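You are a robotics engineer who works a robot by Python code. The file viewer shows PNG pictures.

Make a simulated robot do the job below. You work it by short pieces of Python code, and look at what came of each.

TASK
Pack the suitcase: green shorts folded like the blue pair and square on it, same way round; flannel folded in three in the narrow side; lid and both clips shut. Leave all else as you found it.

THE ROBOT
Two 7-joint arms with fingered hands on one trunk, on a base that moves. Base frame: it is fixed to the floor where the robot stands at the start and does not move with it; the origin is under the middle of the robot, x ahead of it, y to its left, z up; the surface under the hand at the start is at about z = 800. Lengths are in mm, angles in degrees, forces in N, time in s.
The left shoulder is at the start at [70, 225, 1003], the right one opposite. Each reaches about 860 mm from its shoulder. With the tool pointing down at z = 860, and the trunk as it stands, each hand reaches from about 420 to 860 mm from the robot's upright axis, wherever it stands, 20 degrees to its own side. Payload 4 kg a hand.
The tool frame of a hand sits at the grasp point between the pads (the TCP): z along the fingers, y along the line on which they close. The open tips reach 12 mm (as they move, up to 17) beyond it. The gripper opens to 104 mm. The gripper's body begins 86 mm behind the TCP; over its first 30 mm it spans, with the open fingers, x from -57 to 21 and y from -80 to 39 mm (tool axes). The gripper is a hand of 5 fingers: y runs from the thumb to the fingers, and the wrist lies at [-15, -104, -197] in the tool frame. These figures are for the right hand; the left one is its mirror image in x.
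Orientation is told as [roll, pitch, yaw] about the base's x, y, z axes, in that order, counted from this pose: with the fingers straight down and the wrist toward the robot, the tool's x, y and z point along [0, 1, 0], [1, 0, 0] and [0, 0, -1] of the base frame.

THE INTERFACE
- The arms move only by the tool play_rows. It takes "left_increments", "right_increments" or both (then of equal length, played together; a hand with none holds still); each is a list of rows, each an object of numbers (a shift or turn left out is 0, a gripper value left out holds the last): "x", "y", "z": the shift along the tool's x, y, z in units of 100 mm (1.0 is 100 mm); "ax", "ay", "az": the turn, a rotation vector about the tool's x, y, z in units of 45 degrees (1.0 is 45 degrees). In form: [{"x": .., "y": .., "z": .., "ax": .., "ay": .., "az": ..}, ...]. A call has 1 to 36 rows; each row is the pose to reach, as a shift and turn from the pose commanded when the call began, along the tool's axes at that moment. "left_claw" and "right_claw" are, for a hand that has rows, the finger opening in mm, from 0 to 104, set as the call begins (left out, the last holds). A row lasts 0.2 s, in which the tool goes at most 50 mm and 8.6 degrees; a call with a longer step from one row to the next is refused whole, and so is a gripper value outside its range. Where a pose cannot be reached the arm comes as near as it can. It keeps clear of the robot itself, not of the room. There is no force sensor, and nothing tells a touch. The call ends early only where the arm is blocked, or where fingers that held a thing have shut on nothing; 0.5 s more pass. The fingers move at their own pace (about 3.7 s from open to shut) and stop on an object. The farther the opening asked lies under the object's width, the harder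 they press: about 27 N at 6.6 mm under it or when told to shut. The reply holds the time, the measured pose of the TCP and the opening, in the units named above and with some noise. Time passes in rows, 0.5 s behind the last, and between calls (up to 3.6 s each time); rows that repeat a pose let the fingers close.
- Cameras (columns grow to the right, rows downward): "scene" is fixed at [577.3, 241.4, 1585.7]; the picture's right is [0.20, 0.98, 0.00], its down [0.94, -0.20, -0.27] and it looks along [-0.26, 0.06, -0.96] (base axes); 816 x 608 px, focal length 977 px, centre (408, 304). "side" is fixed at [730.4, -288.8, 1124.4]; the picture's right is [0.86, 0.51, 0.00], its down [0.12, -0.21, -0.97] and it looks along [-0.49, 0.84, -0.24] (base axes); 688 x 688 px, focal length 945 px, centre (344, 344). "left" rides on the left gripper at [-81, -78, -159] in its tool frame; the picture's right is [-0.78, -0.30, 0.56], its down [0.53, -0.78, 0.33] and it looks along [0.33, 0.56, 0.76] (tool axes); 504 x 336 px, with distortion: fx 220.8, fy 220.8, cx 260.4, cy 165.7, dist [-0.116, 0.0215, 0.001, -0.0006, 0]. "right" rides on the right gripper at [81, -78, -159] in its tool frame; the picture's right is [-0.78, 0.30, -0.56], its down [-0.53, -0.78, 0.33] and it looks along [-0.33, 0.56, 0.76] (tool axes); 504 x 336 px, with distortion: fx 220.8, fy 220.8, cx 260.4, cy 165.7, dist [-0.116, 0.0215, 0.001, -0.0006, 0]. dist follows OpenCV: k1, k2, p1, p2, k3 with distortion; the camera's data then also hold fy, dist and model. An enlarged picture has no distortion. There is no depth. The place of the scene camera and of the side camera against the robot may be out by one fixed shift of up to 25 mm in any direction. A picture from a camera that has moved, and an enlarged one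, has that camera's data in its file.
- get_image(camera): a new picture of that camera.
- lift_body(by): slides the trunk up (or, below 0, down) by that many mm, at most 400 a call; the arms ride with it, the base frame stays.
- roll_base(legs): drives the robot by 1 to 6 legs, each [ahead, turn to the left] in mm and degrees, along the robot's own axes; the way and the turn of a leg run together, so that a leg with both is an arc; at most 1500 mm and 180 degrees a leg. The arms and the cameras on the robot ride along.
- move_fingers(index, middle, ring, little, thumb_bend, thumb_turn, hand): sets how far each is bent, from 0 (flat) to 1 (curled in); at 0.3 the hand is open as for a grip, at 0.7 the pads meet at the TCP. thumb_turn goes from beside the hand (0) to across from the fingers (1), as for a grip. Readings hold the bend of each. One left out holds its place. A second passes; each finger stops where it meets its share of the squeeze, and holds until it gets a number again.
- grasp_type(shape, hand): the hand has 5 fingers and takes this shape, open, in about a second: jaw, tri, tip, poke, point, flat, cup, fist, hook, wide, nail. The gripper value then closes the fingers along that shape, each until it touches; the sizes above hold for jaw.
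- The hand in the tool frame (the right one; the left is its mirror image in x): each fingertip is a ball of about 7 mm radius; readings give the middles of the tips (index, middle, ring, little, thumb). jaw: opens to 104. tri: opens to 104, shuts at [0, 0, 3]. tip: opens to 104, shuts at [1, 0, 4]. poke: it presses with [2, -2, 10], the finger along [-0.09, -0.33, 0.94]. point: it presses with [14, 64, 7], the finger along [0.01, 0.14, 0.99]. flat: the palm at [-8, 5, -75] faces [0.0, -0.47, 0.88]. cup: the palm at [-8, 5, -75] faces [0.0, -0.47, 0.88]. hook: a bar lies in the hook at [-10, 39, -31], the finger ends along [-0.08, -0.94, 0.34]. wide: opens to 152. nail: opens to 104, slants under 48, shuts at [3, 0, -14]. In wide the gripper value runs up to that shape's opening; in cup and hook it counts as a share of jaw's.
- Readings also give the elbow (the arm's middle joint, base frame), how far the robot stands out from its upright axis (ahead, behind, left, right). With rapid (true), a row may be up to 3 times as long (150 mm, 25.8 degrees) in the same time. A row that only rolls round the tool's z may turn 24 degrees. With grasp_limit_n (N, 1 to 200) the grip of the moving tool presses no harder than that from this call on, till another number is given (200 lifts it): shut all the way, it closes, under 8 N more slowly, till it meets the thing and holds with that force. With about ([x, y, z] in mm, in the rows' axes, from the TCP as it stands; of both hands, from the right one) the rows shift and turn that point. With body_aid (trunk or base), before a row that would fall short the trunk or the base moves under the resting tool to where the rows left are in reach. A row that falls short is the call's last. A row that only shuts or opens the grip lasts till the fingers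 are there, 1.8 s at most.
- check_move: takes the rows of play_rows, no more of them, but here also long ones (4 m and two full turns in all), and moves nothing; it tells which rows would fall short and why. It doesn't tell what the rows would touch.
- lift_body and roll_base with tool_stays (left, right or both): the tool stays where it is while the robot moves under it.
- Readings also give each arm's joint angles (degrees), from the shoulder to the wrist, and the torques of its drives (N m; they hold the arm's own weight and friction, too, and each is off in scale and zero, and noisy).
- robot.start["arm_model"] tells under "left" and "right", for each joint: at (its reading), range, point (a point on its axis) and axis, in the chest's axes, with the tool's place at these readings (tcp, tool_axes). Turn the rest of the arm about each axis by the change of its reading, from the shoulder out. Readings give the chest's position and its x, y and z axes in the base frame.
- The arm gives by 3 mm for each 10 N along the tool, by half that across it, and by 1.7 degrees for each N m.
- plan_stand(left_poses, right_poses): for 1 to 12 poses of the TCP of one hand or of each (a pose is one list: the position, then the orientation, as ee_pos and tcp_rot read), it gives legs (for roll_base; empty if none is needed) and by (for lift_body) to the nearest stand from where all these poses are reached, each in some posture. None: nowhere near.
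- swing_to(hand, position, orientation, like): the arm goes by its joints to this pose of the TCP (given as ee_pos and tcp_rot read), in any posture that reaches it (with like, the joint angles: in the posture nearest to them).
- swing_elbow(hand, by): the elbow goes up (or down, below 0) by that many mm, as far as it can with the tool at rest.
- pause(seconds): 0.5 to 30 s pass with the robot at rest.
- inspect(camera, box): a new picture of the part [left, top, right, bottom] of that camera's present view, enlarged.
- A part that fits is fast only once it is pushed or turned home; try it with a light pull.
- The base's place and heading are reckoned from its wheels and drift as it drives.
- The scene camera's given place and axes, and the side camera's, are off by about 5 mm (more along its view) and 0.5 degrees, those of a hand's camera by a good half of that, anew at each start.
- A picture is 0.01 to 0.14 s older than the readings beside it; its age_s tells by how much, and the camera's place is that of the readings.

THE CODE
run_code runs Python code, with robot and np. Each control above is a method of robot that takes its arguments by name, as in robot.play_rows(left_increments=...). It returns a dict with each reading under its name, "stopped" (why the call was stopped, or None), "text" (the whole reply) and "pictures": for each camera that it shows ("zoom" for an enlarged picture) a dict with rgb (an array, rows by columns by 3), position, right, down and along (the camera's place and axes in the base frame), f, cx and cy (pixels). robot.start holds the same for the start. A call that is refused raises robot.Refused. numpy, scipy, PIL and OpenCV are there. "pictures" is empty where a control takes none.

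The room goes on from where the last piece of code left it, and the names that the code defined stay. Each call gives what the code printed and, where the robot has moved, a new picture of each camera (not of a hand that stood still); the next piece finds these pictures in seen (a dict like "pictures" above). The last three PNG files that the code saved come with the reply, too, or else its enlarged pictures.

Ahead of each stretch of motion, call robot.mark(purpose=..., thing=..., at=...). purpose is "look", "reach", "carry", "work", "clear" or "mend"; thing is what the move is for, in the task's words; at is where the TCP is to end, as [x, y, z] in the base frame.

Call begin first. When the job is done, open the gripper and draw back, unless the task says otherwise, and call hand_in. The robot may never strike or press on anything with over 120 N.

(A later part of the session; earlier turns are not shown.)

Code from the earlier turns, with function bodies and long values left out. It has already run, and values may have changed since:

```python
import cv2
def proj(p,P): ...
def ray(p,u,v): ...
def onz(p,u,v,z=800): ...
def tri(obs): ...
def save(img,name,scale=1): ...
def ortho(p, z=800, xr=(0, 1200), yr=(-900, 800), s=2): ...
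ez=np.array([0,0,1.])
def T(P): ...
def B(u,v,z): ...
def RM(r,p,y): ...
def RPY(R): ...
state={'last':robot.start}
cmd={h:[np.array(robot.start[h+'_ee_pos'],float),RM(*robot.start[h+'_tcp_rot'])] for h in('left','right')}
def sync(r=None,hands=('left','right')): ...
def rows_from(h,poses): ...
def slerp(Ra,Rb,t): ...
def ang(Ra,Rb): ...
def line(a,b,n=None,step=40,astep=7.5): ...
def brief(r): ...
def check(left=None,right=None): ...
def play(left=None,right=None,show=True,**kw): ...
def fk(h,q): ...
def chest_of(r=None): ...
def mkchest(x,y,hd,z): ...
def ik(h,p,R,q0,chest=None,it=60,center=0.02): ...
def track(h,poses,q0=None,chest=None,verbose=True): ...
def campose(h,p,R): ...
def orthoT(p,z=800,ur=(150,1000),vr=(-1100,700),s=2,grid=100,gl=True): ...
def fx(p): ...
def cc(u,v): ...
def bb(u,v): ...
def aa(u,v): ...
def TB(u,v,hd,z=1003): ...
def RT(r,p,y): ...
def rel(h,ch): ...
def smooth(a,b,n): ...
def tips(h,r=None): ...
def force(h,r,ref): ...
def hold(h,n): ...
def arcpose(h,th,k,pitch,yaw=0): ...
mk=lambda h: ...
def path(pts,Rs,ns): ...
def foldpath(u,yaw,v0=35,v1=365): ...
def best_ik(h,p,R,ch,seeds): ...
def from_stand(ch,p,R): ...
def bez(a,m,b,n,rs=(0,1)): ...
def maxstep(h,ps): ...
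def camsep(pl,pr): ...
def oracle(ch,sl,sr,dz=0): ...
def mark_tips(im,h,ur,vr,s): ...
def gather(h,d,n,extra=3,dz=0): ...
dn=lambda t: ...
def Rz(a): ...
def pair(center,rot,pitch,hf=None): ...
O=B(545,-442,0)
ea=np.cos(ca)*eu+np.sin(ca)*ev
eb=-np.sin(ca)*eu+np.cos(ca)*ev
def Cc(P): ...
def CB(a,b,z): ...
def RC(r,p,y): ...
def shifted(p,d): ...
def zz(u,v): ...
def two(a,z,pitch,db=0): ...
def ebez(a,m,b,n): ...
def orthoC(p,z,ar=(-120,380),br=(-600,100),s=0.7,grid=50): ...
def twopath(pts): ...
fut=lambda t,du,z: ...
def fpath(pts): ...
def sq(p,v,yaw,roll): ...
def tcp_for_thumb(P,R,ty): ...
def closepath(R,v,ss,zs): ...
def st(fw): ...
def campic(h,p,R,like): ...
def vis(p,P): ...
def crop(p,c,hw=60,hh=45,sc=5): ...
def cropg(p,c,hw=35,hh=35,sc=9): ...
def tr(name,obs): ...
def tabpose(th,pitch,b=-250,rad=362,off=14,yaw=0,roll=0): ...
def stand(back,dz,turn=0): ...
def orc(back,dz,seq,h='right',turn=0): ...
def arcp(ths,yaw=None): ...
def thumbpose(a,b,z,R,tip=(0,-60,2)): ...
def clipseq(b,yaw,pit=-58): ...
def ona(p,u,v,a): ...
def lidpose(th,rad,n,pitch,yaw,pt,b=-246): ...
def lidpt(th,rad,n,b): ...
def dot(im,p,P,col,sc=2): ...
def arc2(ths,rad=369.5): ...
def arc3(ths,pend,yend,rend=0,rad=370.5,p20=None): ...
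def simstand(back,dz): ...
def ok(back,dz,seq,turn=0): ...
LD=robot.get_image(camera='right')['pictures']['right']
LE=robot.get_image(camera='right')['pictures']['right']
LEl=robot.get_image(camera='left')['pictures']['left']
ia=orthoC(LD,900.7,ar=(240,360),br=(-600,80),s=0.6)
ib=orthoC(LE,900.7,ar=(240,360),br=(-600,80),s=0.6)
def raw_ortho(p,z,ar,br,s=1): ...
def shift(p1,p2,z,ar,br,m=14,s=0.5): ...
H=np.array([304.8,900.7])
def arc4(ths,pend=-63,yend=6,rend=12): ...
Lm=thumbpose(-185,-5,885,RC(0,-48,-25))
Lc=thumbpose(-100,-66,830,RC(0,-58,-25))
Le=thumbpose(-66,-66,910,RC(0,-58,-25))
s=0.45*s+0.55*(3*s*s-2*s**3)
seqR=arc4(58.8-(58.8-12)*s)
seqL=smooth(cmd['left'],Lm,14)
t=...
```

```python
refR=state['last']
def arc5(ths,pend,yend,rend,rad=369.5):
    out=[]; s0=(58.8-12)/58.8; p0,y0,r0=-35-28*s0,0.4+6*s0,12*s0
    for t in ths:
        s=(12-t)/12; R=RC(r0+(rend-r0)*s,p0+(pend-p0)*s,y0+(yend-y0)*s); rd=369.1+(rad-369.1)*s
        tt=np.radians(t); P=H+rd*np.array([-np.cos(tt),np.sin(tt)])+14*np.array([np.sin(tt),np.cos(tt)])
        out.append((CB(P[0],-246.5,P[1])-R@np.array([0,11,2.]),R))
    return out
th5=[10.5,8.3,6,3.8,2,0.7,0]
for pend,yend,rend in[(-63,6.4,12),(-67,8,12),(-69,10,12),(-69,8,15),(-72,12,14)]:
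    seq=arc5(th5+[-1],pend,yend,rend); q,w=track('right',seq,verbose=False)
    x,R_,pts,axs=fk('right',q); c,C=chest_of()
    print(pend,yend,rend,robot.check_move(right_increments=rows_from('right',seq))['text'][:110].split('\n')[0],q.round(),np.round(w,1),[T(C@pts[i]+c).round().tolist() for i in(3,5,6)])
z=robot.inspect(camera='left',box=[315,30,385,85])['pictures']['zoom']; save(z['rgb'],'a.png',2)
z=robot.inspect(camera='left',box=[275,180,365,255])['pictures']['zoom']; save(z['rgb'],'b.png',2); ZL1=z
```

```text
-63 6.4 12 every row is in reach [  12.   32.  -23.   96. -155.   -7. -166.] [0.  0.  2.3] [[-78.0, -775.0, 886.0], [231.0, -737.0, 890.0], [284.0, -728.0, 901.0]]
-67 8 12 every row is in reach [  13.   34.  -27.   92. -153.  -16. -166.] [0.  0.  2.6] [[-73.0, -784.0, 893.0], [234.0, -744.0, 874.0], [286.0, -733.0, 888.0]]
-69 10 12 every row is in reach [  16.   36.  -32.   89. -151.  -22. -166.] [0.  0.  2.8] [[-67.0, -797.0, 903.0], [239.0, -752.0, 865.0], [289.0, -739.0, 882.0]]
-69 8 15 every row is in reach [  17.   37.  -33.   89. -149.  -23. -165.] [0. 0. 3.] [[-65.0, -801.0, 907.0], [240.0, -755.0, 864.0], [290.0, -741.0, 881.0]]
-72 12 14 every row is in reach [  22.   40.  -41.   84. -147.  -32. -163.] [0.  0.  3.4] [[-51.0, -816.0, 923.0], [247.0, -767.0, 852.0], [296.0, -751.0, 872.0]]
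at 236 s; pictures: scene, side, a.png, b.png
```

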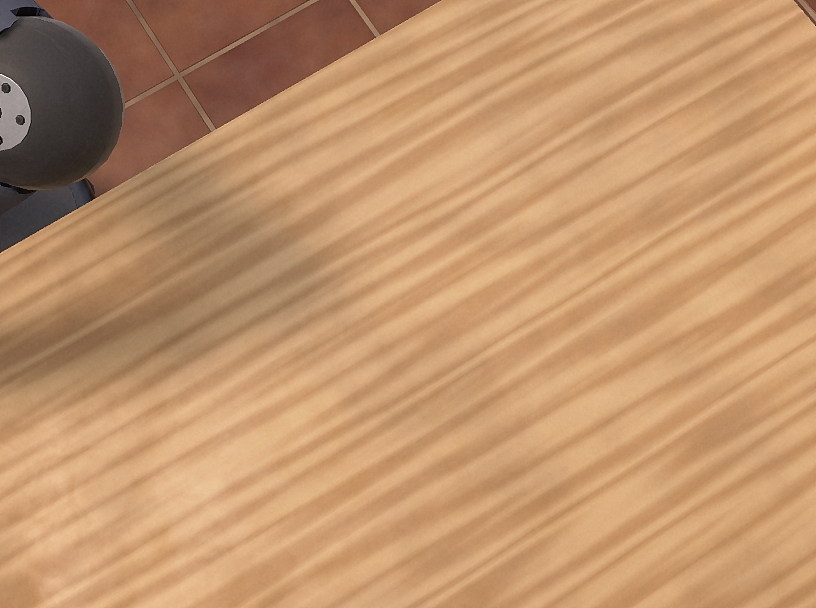

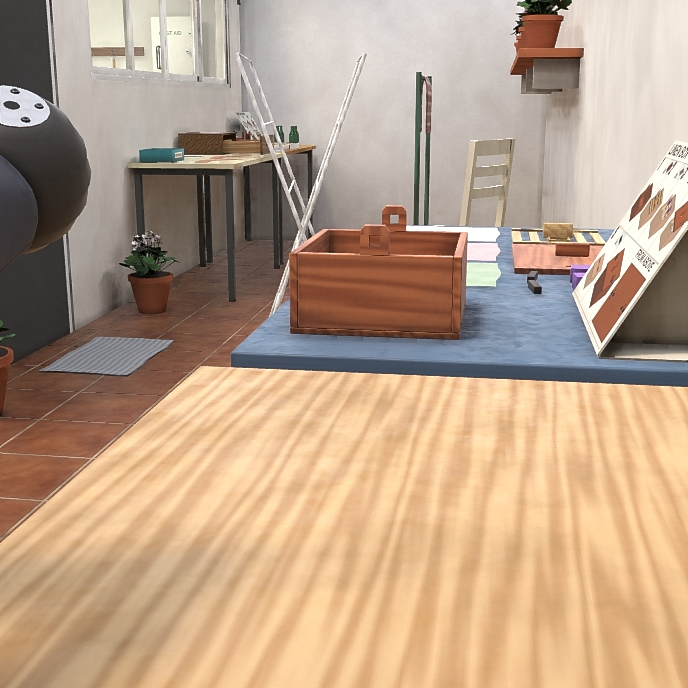

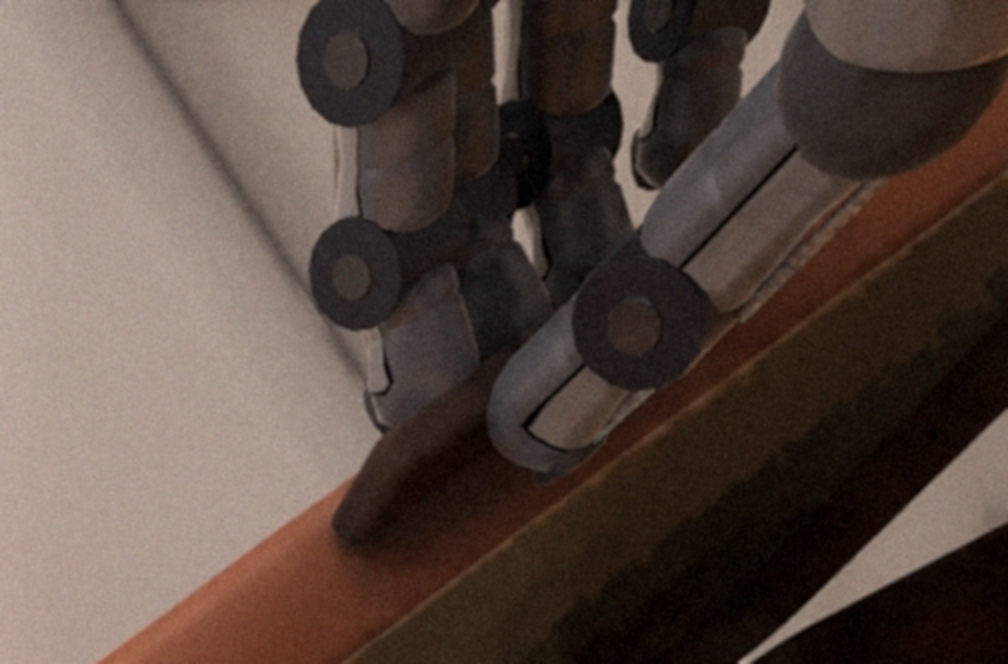

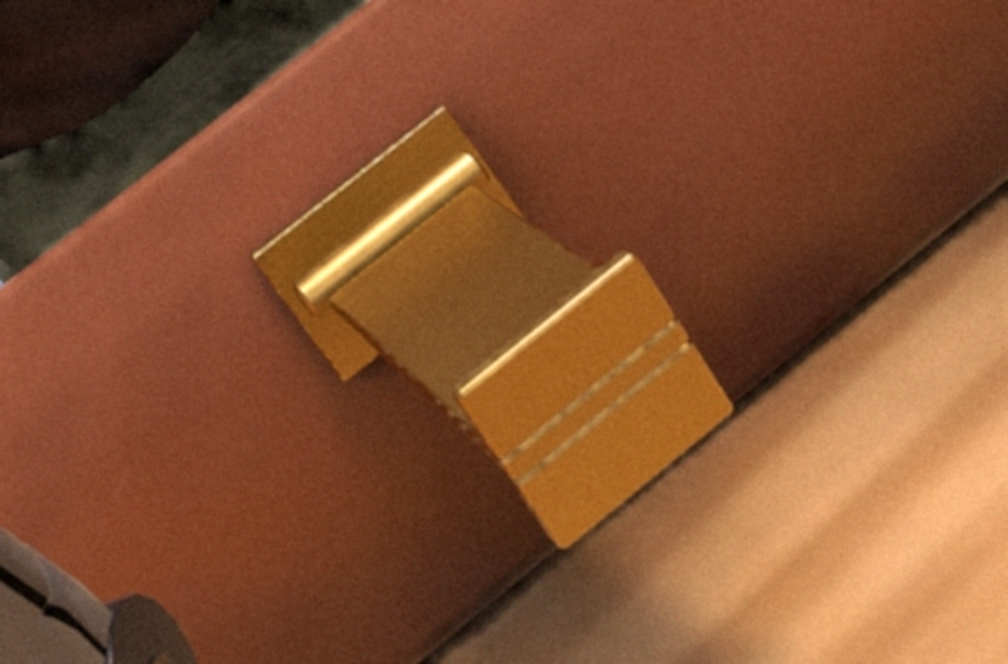

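```python
seq=arc5(th5,-66,8,12,rad=370.5)
print(maxstep('right',seq))
r=play(right=seq); print(r['right_fingertips'],r['right_joint torques'],refR['right_joint torques'])
for P in tips('right'):
    d=Cc(B(*P))[[0,2]]-H; print(np.linalg.norm(d).round(1),Cc(B(*P)).round(1))
LG=robot.get_image(camera='right')['pictures']['right']; LGl=robot.get_image(camera='left')['pictures']['left']
z=robot.inspect(camera='left',box=[260,90,440,240])['pictures']['zoom']; save(z['rgb'],'a.png',2); save(LG['rgb'],'b.png',2); save(LGl['rgb'],'c.png',2)
```

```text
(np.float64(15.0), np.float64(1.9))
t 240.2 stopped None base [12.7, -378.3, 7.0] chest [14.2, -379.5, 1160.7]
  left [529.4, -273.9, 930.3] T [ 394.5 -446.8  930.3] [0.1, -47.8, -10.1] w 96.9 q [75.1, 37.9, -112.0, 126.3, -27.4, -76.8, 106.0] elb [292.0, 72.0, 1084.0]
  right [657.2, -472.4, 907.3] T [ 441.9 -678.1  907.3] [11.0, -66.4, 23.3] w 11.6 q [10.5, 31.2, -22.0, 96.1, -164.4, -10.2, -157.8] elb [204.0, -748.1, 883.0]
  err right [-5.   0.5  1.9] 0.8
[[5.5, 17.8, 3.3], [-9.9, 19.7, 2.8], [-26.9, 19.3, -0.9], [-43.3, 19.0, -12.4], [2.1, 1.4, 1.2]] [12.95, 4.93, 7.06, 5.27, 0.39, -0.31, 0.17] [12.33, 4.88, 5.88, 3.44, -0.3, -0.63, 0.22]
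373.9 [ -68.4 -238.7  922.7]
368.7 [ -63.2 -253.3  923.5]
366.7 [ -61.2 -270.6  923.3]
371.7 [ -66.  -289.8  926.3]
380.5 [ -75.7 -243.5  908.3]
at 242 s; pictures: scene, right, side, a.png, b.png, c.png
```

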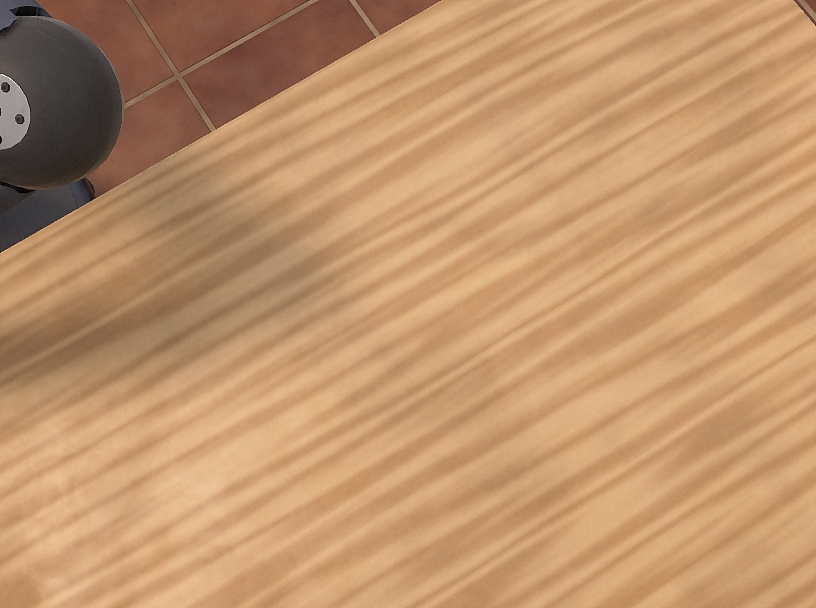

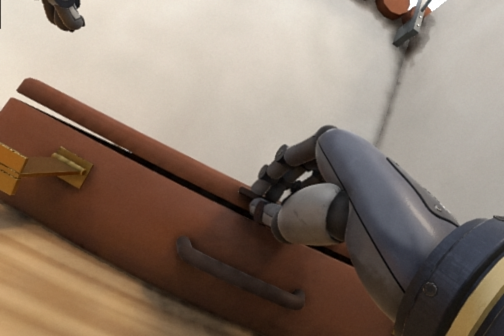

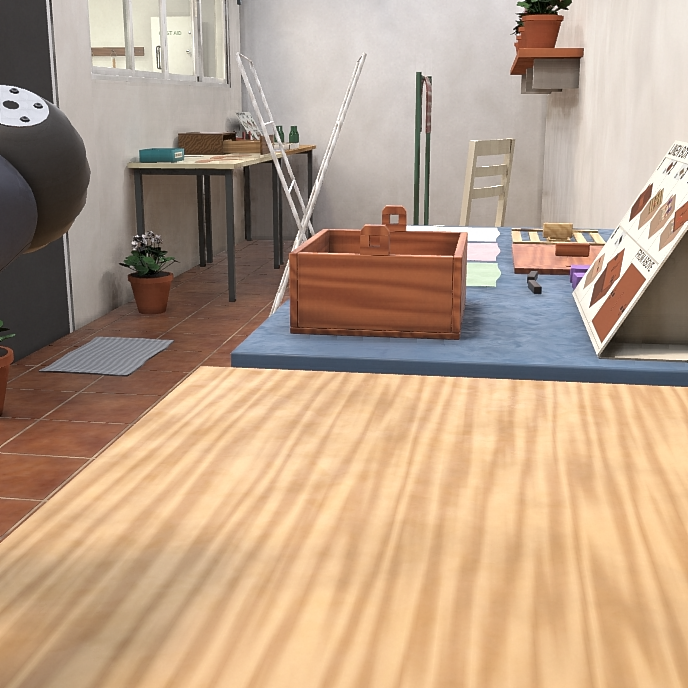

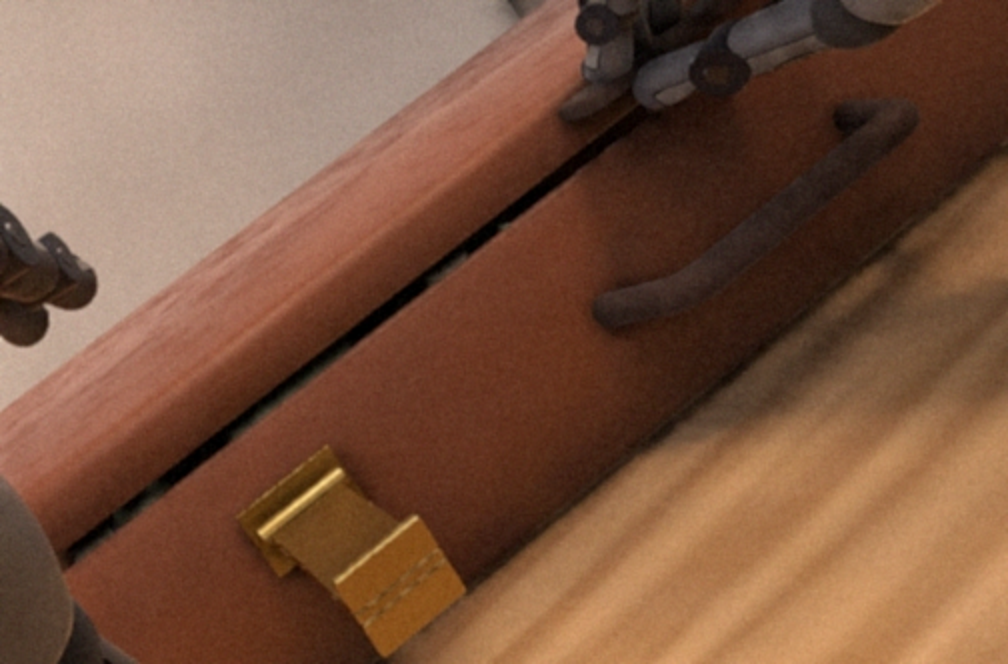

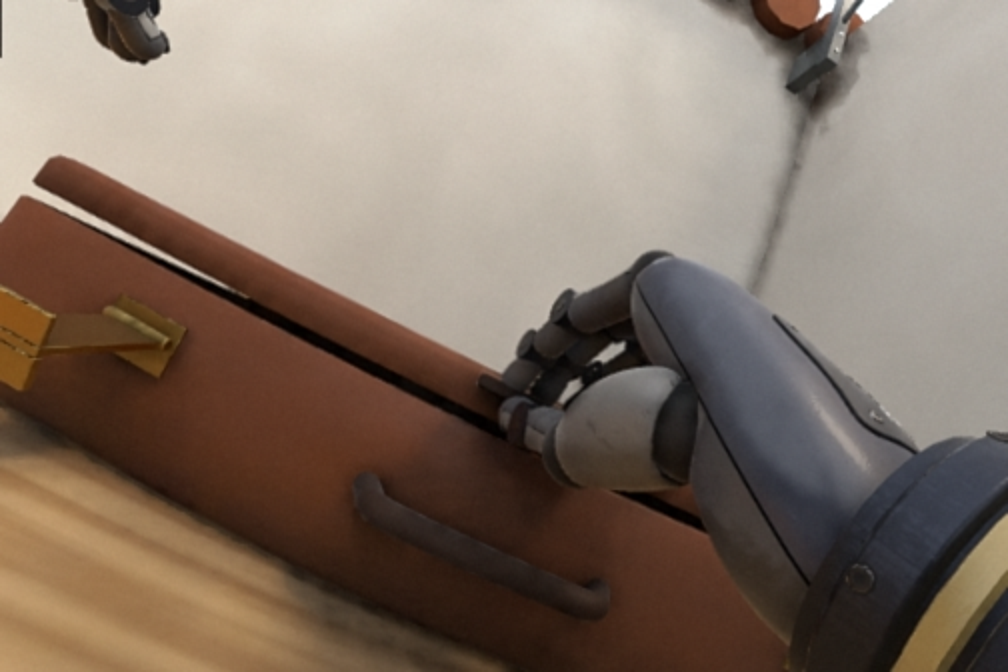

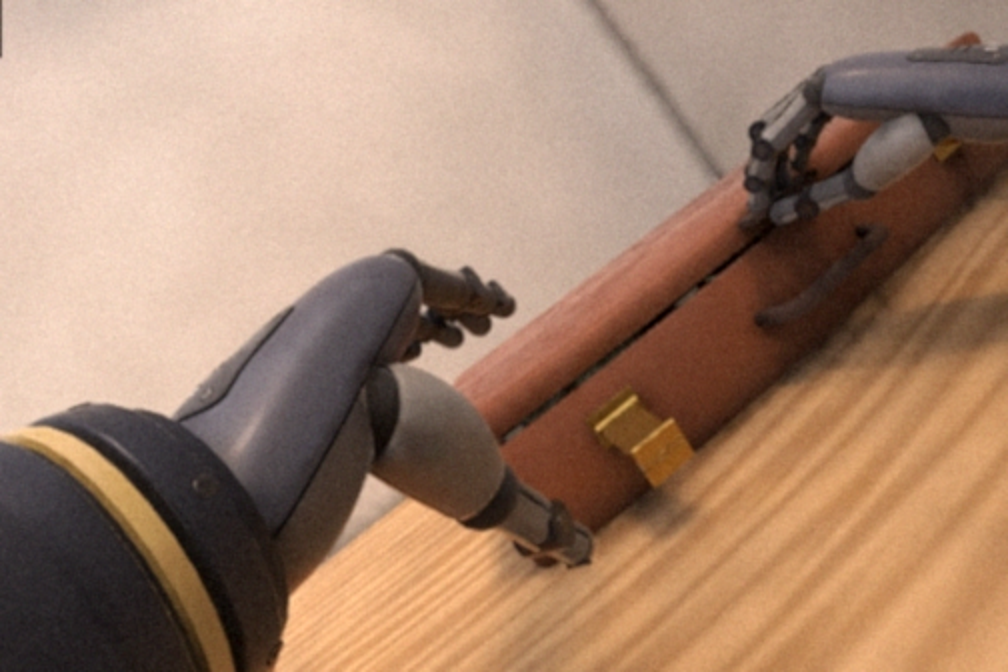

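```python
def gridz(p,sc=2,st=25):
    im=cv2.resize(np.ascontiguousarray(p['rgb']),None,fx=sc,fy=sc,interpolation=cv2.INTER_CUBIC)
    im=np.clip(255*(im/255.)**0.7,0,255).astype(np.uint8); return im
ZR=robot.inspect(camera='right',box=[0,70,150,210])['pictures']['zoom']
ZL=robot.inspect(camera='left',box=[255,160,375,255])['pictures']['zoom']
print(ZR['rgb'].shape,ZL['rgb'].shape)
save(gridz(ZR),'a.png',1); save(gridz(ZL),'b.png',1)
```

```text
(332, 504, 3) (332, 504, 3)
at 245 s; pictures: a.png, b.png
```

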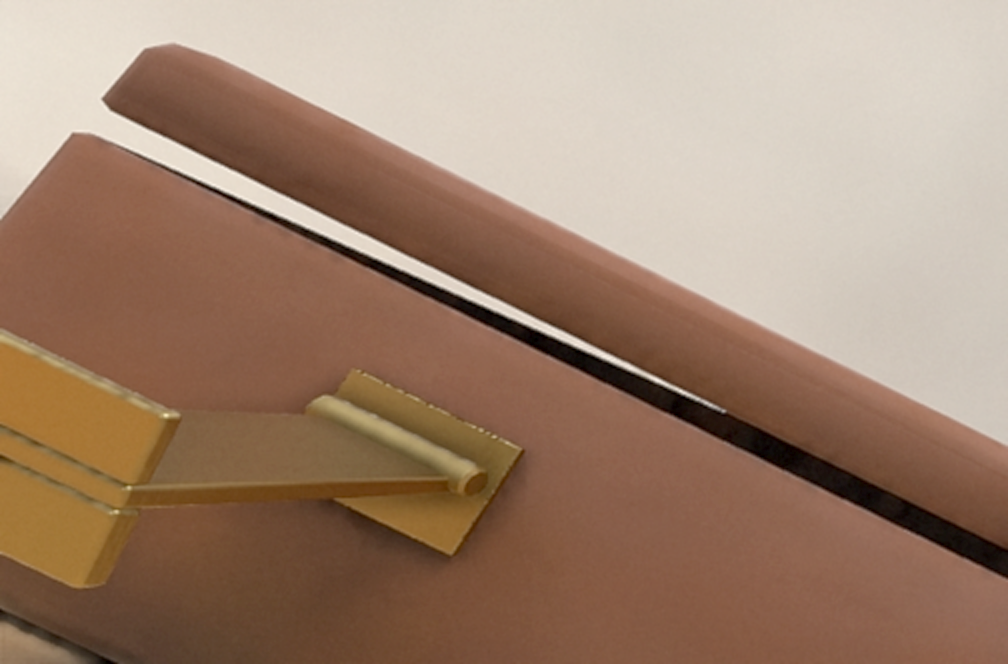

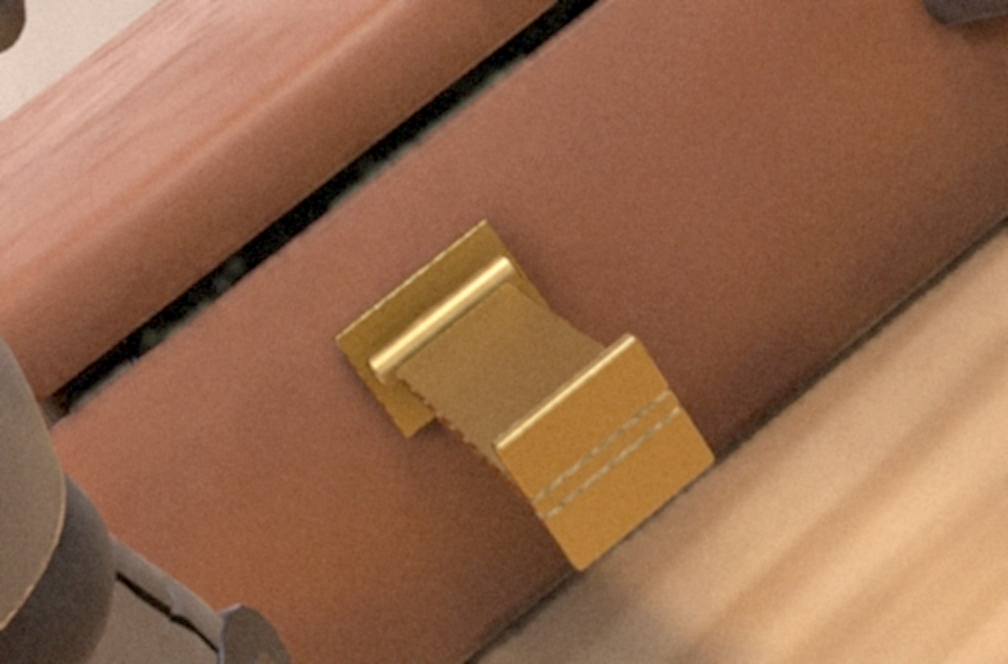

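```python
def t2(n,pr_,pl_,A=None,B_=None):
    A=A or ZR; B_=B_ or ZL
    X,res=tri([(A,(pr_[0]-.5)/2,(pr_[1]-.5)/2),(B_,(pl_[0]-.5)/2,(pl_[1]-.5)/2)]); print(n,Cc(X).round(1),res); return Cc(X)
t2('plate TR',(524,447),(485,220)); t2('plate TL',(354,369),(335,338))
bR=t2('barrel R end',(474,483),(510,264)); bL=t2('barrel L end',(315,405),(377,372))
hk=t2('hook top R',(171,414),(633,336)); lv=t2('lever end R',(124,498),(674,400)); tb=t2('tab bottom R',(86,587),(715,459))
for nm,X in(('hook',hk),('lever',lv),('tab',tb)):
    d=X-bR; print(nm,np.hypot(d[0],d[2]).round(1),np.degrees(np.arctan2(-d[0],d[2])).round(1))
af=-55
for nm,uv in[('rim',(560,362)),('lid low',(580,341)),('lid top',(625,262)),('rim2',(900,524)),('lidlow2',(915,500))]: print(nm,Cc(ona(ZR,uv[0]/2,uv[1]/2,af)).round(1))
```

```text
plate TR [-52.6 -86.9 874.6] [2.5 2.5]
plate TL [-54.  -47.7 874.6] [3.2 3.2]
barrel R end [-56.2 -84.9 864.5] [3.4 3.4]
barrel L end [-59.2 -49.9 865.5] [3.4 3.4]
hook top R [-116.2  -81.1  866.2] [3.4 3.4]
lever end R [-114.1  -81.2  852. ] [3.5 3.5]
tab bottom R [-111.   -81.9  837.6] [3.7 3.7]
hook 60.1 88.5
lever 59.2 102.2
tab 61.1 116.2
rim [-55.  -83.7 892.6]
lid low [-55.  -84.9 898.7]
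lid top [-55.  -83.4 919.5]
rim2 [ -55.  -168.8  893.4]
lidlow2 [ -55.  -169.1  899.8]
at 245 s; pictures: none, as the robot has not moved
```

```python
a=tuple(cmd['right']); b=(a[0]-7*ez-1.5*ea,a[1]); ref0=state['last']
r=play(right=smooth(a,b,3)); print('F',force('right',r,ref0),r['right_fingertips'])
ZR2=robot.inspect(camera='right',box=[0,70,150,210])['pictures']['zoom']
ZL2=robot.inspect(camera='left',box=[255,160,375,255])['pictures']['zoom']
save(gridz(ZR2),'a.png',1); save(gridz(ZL2),'b.png',1)
```

```text
t 247.4 stopped None base [12.7, -378.3, 7.0] chest [14.3, -379.5, 1160.7]
  left [529.5, -273.9, 930.2] T [ 394.6 -446.8  930.2] [0.1, -47.8, -10.1] w 96.9 q [75.1, 37.9, -112.0, 126.3, -27.4, -76.8, 106.0] elb [292.0, 72.0, 1084.0]
  right [656.3, -472.3, 900.9] T [ 441.1 -677.7  900.9] [10.7, -66.6, 23.8] w 11.6 q [10.3, 31.2, -22.4, 95.1, -164.5, -11.8, -157.9] elb [203.0, -748.0, 882.0]
  err right [-4.5  1.   2.5] 0.8
F [-0.4  1.2  1.9] [[5.5, 17.8, 3.3], [-11.4, 21.2, 4.0], [-28.4, 20.2, -0.8], [-43.3, 19.0, -12.4], [1.4, 2.3, 1.3]]
at 249 s; pictures: scene, right, side, a.png, b.png
```

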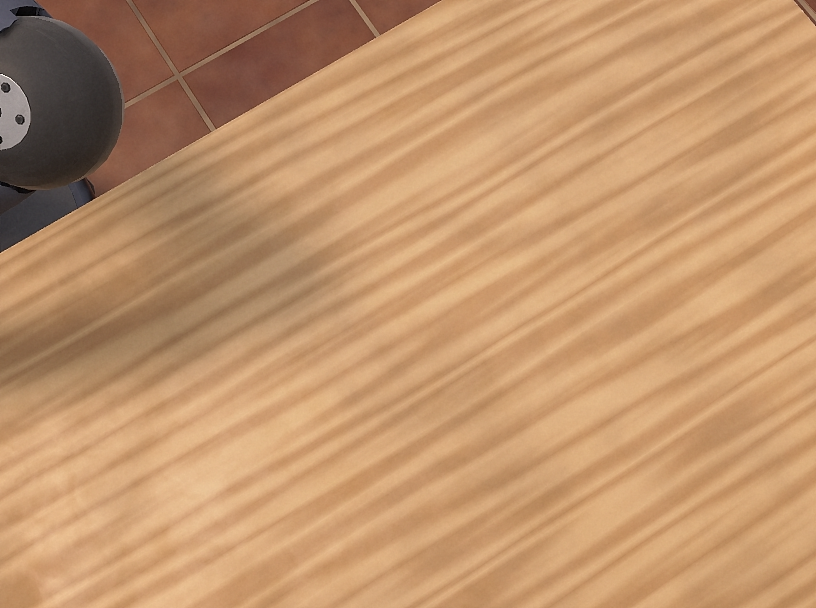

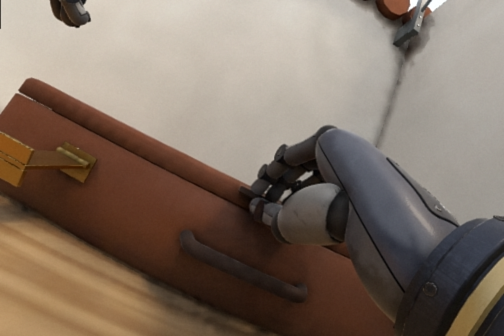

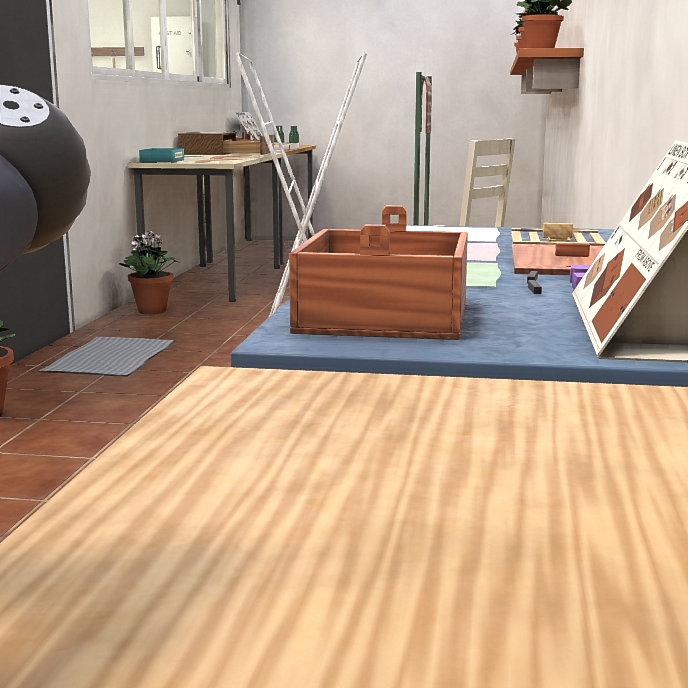

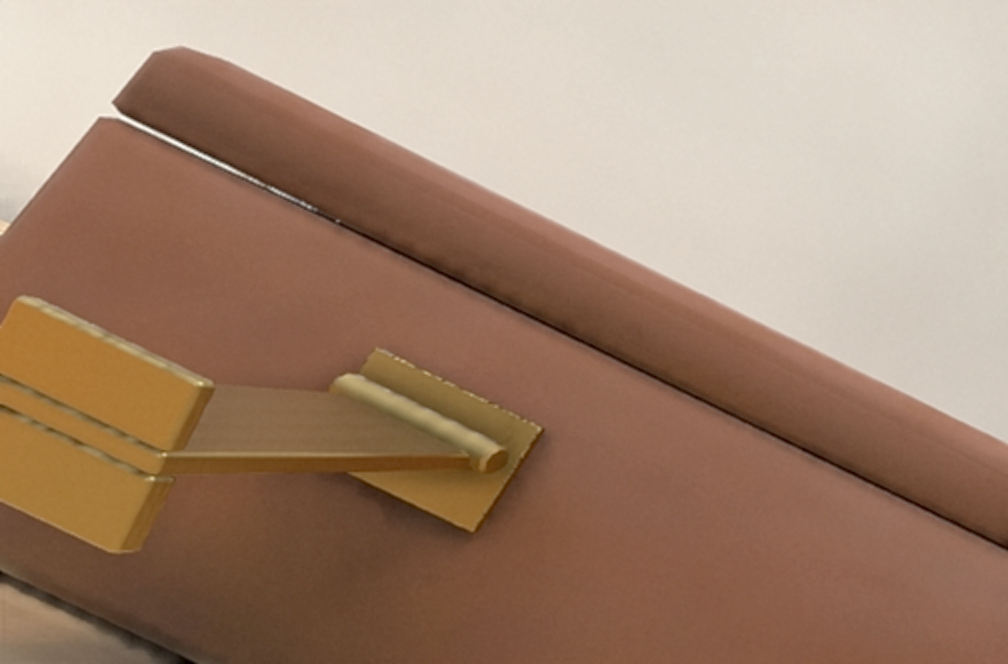

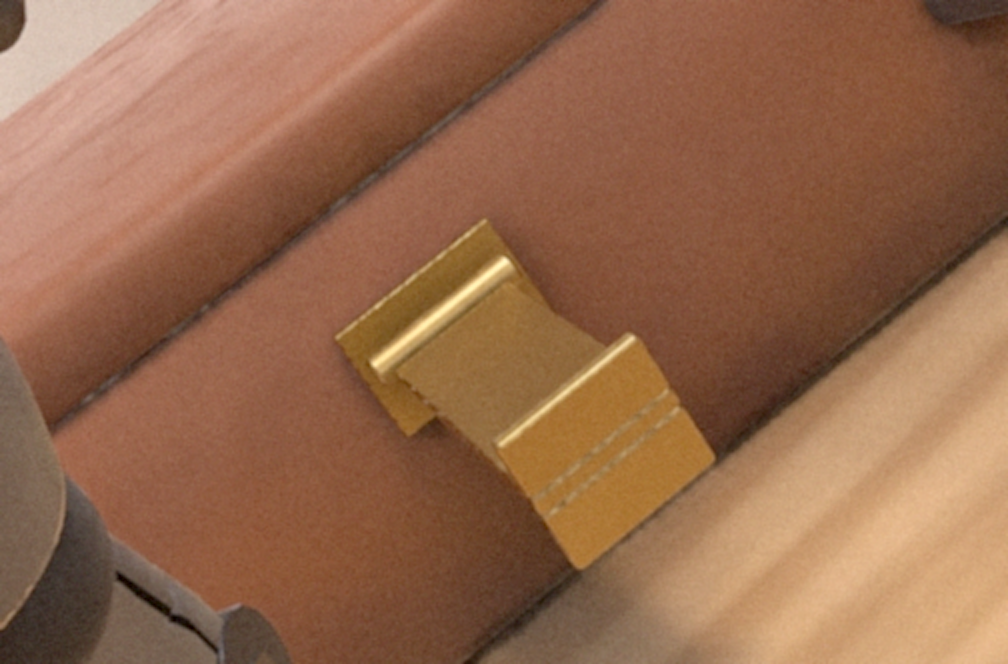

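```python
PV=np.array([-58.,867.]); Rl=RC(0,-60,-18)
robot.mark(purpose='reach',thing='left clip',at=thumbpose(-104.5,-68,821,Rl,(0,-47,3))[0].round().tolist())
r=robot.move_fingers(index=0.1,middle=0.1,ring=0.1,little=0.1,thumb_bend=0.4,hand='left'); state['last']=r
print(r['left_fingertips'],r['left_bend'],r['right_grip_width'])
TL=np.array(r['left_fingertips'][4])
pre=thumbpose(-138,-60,823,Rl,TL)
seqL=ebez(cmd['left'],thumbpose(-170,-45,835,Rl,TL)[0],pre,8)
a=tuple(cmd['right']); b=(a[0]-4*ez-3.5*ea,a[1]); seqR=smooth(a,b,8)
t=robot.check_move(left_increments=rows_from('left',seqL),right_increments=rows_from('right',seqR))['text']; print(t[:300])
q,w=track('left',seqL); x,R_,pts,axs=fk('left',q); c,C=chest_of(); print([T(C@pts[i]+c).round().tolist() for i in(3,5,6)])
print([Cc(pre[0]+pre[1]@np.array(f)).round().tolist() for f in r['left_fingertips']])
```

```text
[[-9.8, 85.1, -13.1], [10.8, 91.1, -7.5], [31.3, 86.1, -14.0], [47.2, 65.2, -25.0], [-3.2, -47.9, 2.8]] [0.1, 0.11, 0.1, 0.18, 0.33, 1.0] 11.6
every row is in reach
left fingertips at the last pose, as now bent (base frame): [[603.0, -318.0, 945.0], [613.0, -297.0, 947.0], [605.0, -277.0, 946.0], [586.0, -259.0, 934.0], [551.0, -308.0, 822.0]]
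right fingertips at the last pose, as now bent (base frame): [[663.0, -464.0, 910.0], [674.0, -47
left q [ 37.2  26.  -81.9 102.6 -59.5 -66.4  99.2] worst [ 0.  0. 19.] elbow [225.    1.5 919.4]
[[210.0, -80.0, 919.0], [225.0, -387.0, 874.0], [275.0, -409.0, 881.0]]
[[-90.0, -83.0, 946.0], [-76.0, -65.0, 949.0], [-77.0, -43.0, 947.0], [-92.0, -22.0, 935.0], [-138.0, -60.0, 823.0]]
at 251 s; pictures: scene, left, side
```

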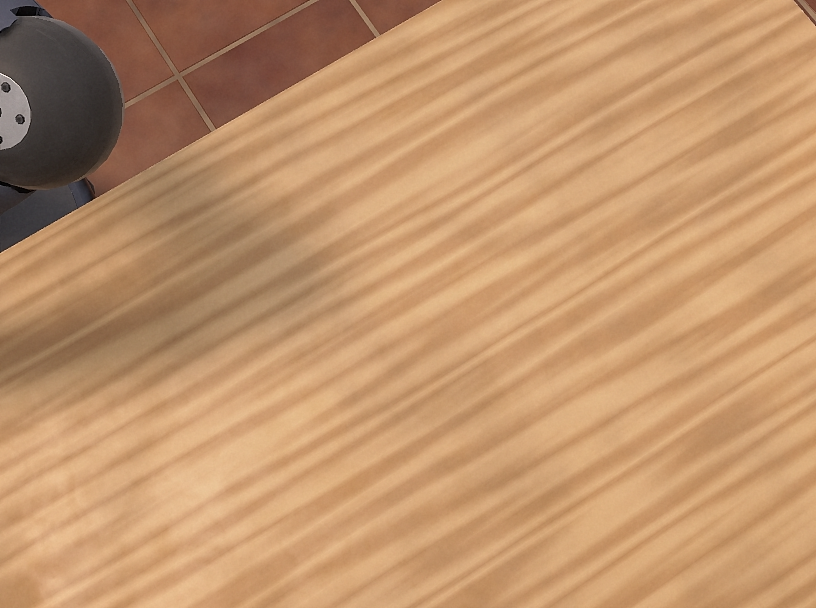

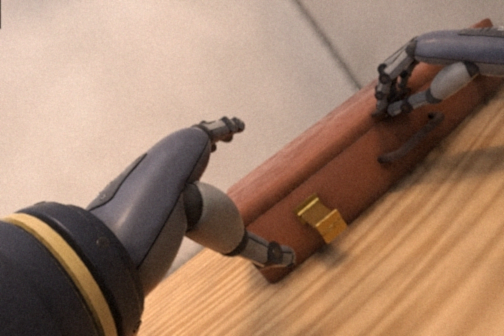

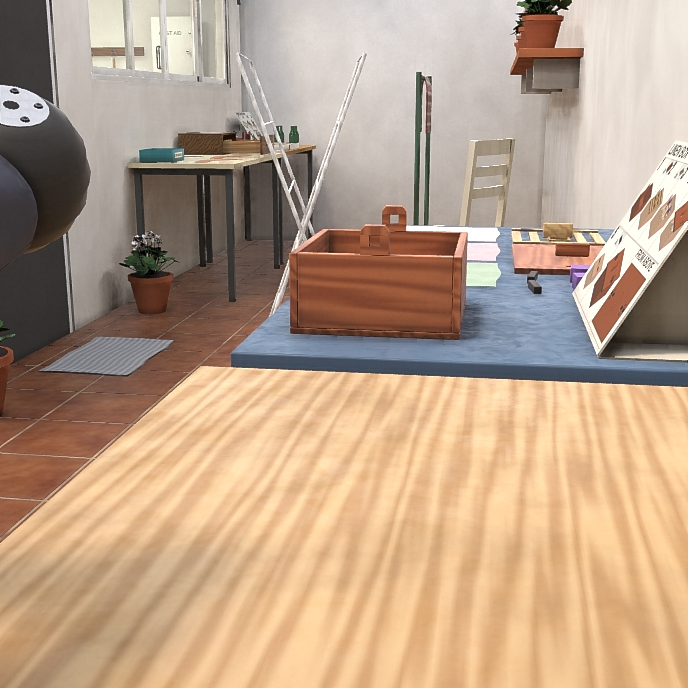

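```python
ref0=state['last']
r=play(left=seqL,right=seqR); print('F right',force('right',r,ref0)); print(r['left_fingertips'],r['left_bend'],r['right_fingertips']); refL=r
print([Cc(B(*P)).round(1).tolist() for P in tips('left')])
ZR3=robot.inspect(camera='right',box=[0,70,150,210])['pictures']['zoom']
ZL3=robot.inspect(camera='left',box=[220,170,370,290])['pictures']['zoom']
im=gridz(ZL3); dot(im,ZL3,B(*tips('left')[4]),(255,0,0))
for P in[CB(-58,-85,867),CB(-58,-50,867),CB(-111,-81.5,839),CB(-111,-51.5,839),CB(-116,-81.5,868)]: dot(im,ZL3,P,(0,255,0))
save(gridz(ZR3),'a.png',1); save(im,'b.png',1)
```

```text
t 253.8 stopped None base [12.7, -378.3, 7.0] chest [14.2, -379.9, 1159.6]
  left [572.4, -306.1, 865.1] T [ 423.  -492.4  865.1] [-0.4, -60.2, -2.8] w 124.1 q [62.8, 22.9, -113.3, 102.5, -44.7, -86.1, 115.4] elb [314.0, -3.0, 1010.0]
  right [653.5, -474.0, 899.9] T [ 437.9 -678.2  899.9] [11.3, -66.6, 23.8] w 12.2 q [10.1, 31.9, -22.7, 95.4, -164.2, -12.2, -157.4] elb [202.0, -752.0, 883.0]
  err left [ 0.7  0.3 -0.8] 0.3
  err right [-3.9  0.2  5.5] 0.7
F right [ 4.4 -2.1  4.7]
[[-9.8, 85.1, -13.1], [10.8, 90.7, -7.3], [31.3, 86.1, -14.0], [50.5, 71.3, -30.3], [-2.6, -53.4, 3.1]] [0.1, 0.1, 0.1, 0.09, 0.33, 1.0] [[5.9, 18.6, 2.7], [-10.9, 22.0, 4.1], [-27.6, 21.2, -0.1], [-43.3, 19.0, -12.4], [2.2, 10.7, -1.7]]
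[[-89.3, -82.1, 945.5], [-75.5, -64.9, 947.4], [-76.8, -42.9, 946.7], [-91.3, -18.0, 941.9], [-139.3, -58.7, 817.2]]
at 254 s; pictures: scene, left, side, a.png, b.png
```

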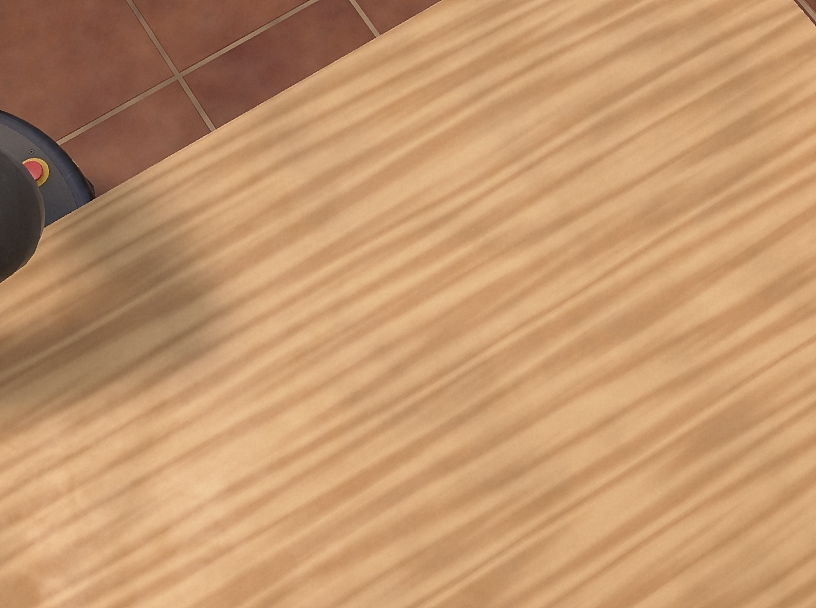

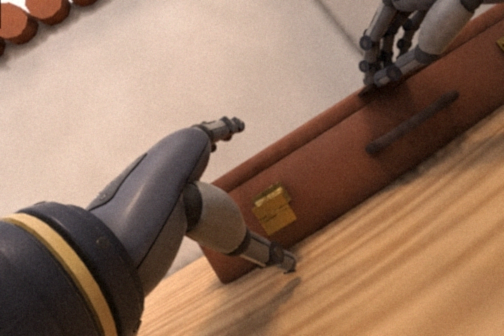

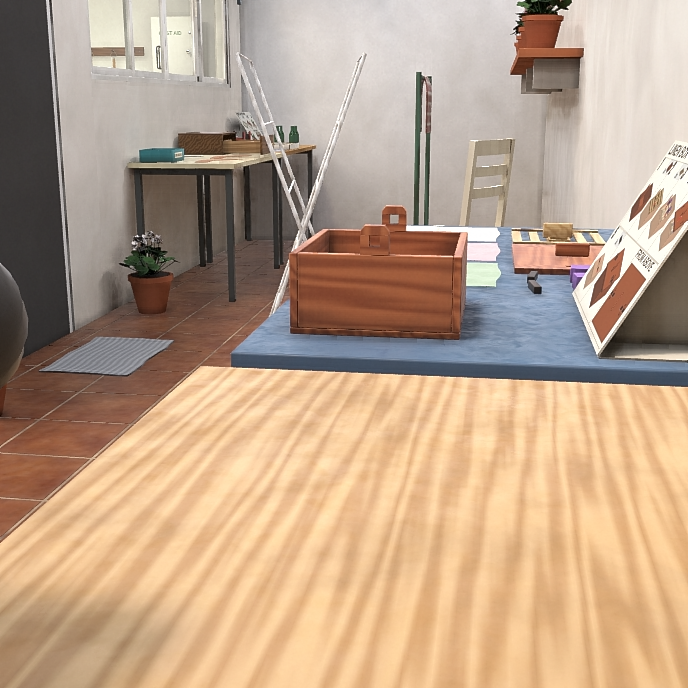

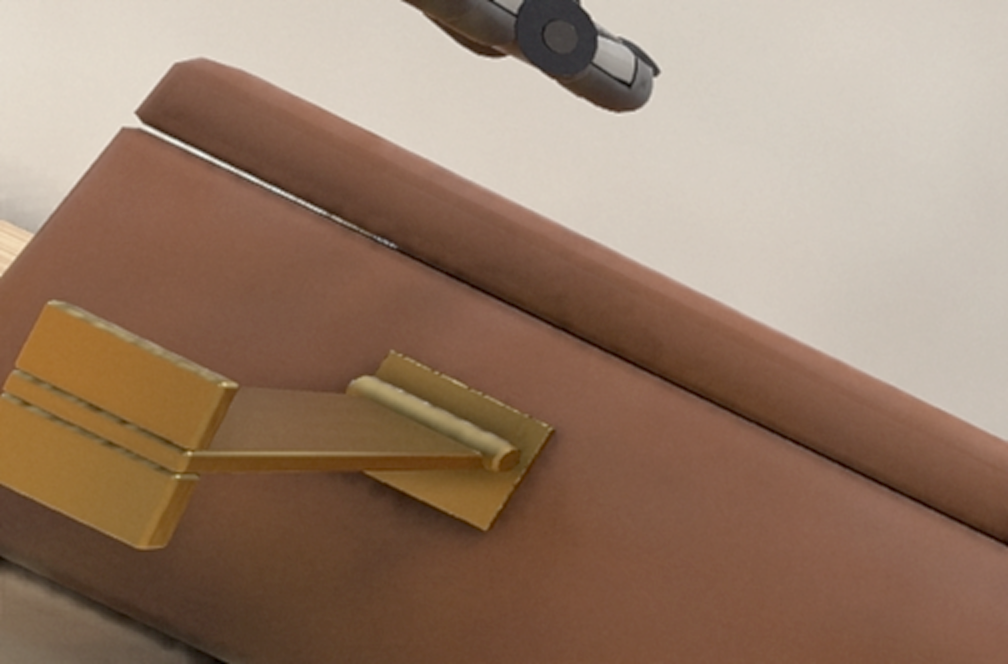

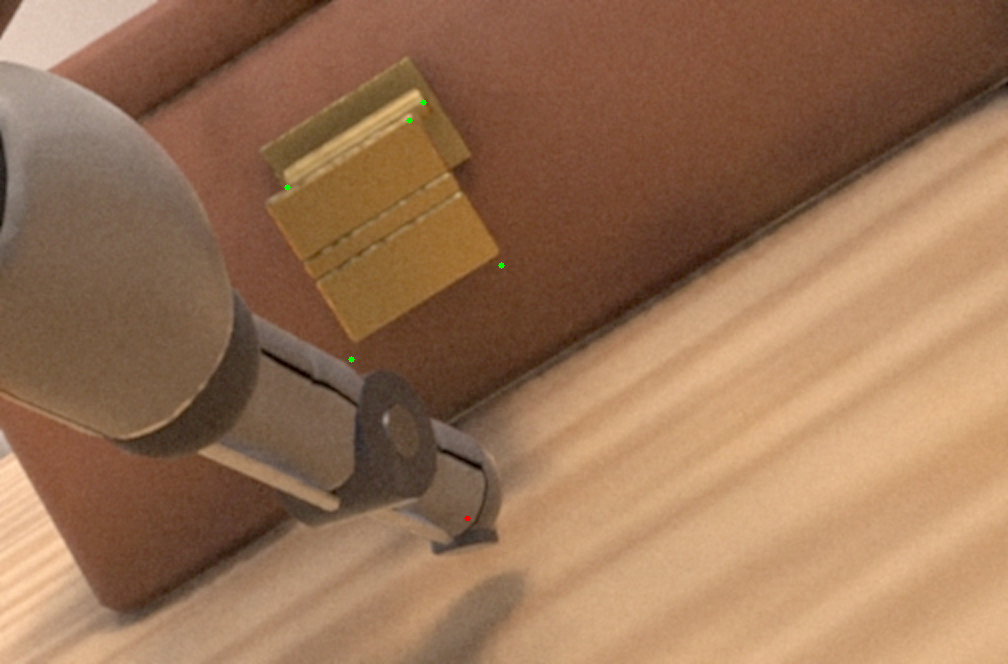

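```python
TL=np.array([-2.6,-53.4,3.1]); PV=np.array([-58.,865.5])
def corner(phi,PV=PV):
    f=np.radians(phi); return PV+55.5*np.array([-np.sin(f),np.cos(f)])+15*np.array([-np.cos(f),-np.sin(f)])
def clip_pose(phi,b,yaw,tip,PV=PV,extra=(0,0)):
    pit=np.interp(phi,[0,60,102],[-70,-62,-60]); sl=np.radians(90+pit+2)
    p=corner(phi,PV)+11*np.array([np.cos(sl),-np.sin(sl)])-8*np.array([np.sin(sl),np.cos(sl)])+np.array(extra)
    return thumbpose(p[0],b,p[1],RC(0,pit,yaw),tip)
under=thumbpose(-104,-68,818.5,Rl,TL)
phis=[102,93,82,70,58,46,35,26,20]
seq=[thumbpose(-128,-63,818.5,Rl,TL),thumbpose(-113,-66,818.5,Rl,TL),under]+[clip_pose(p,-68,-18,TL) for p in phis]
print([Cc(p+R@TL).round(1)[[0,2]].tolist() for p,R in seq], maxstep('left',seq))
t=robot.check_move(left_increments=rows_from('left',seq+[clip_pose(0,-68,-18,TL,extra=(12,0))]))['text']; print(t[:60])
if t.startswith('every'):
    robot.mark(purpose='work',thing='left clip',at=clip_pose(0,-68,-18,TL)[0].round().tolist())
    r=play(left=seq); print(r['left_fingertips'][4],Cc(B(*tips('left')[4])).round(1),r['left_joint torques'])
    ZR4=robot.inspect(camera='right',box=[0,60,150,200])['pictures']['zoom']
    ZL4=robot.inspect(camera='left',box=[220,190,370,310])['pictures']['zoom']
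    save(gridz(ZR4),'a.png',1); save(gridz(ZL4),'b.png',1)
```

```text
[[-128.0, 818.5], [-113.0, 818.5], [-104.0, 818.5], [-104.1, 826.7], [-107.5, 835.0], [-109.7, 845.8], [-109.9, 857.9], [-107.4, 869.8], [-102.4, 881.0], [-95.9, 890.3], [-89.3, 896.9], [-84.4, 900.7]] (np.float64(15.3), np.float64(1.6))
every row is in reach
left fingertips at the last pose, as n
t 256.5 stopped None base [12.7, -378.3, 7.0] chest [14.3, -379.9, 1160.7]
  left [622.8, -300.6, 950.3] T [ 471.9 -505.5  950.3] [0.2, -67.3, -3.3] w 128.5 q [70.2, 23.8, -109.0, 101.9, -43.6, -82.2, 114.3] elb [329.0, 4.0, 1050.0]
  right [653.7, -474.3, 899.8] T [ 437.9 -678.6  899.8] [11.5, -66.7, 23.6] w 12.2 q [10.4, 32.4, -23.4, 95.2, -161.0, -12.6, -160.1] elb [203.0, -754.0, 886.0]
  err left [ 1.1  0.2 -0.8] 0.1
[-3.4, -56.6, 1.1] [-86.5 -67.8 897.7] [14.99, 0.99, 6.83, 0.77, -1.13, -0.72, -0.01]
at 257 s; pictures: scene, left, side, a.png, b.png
```

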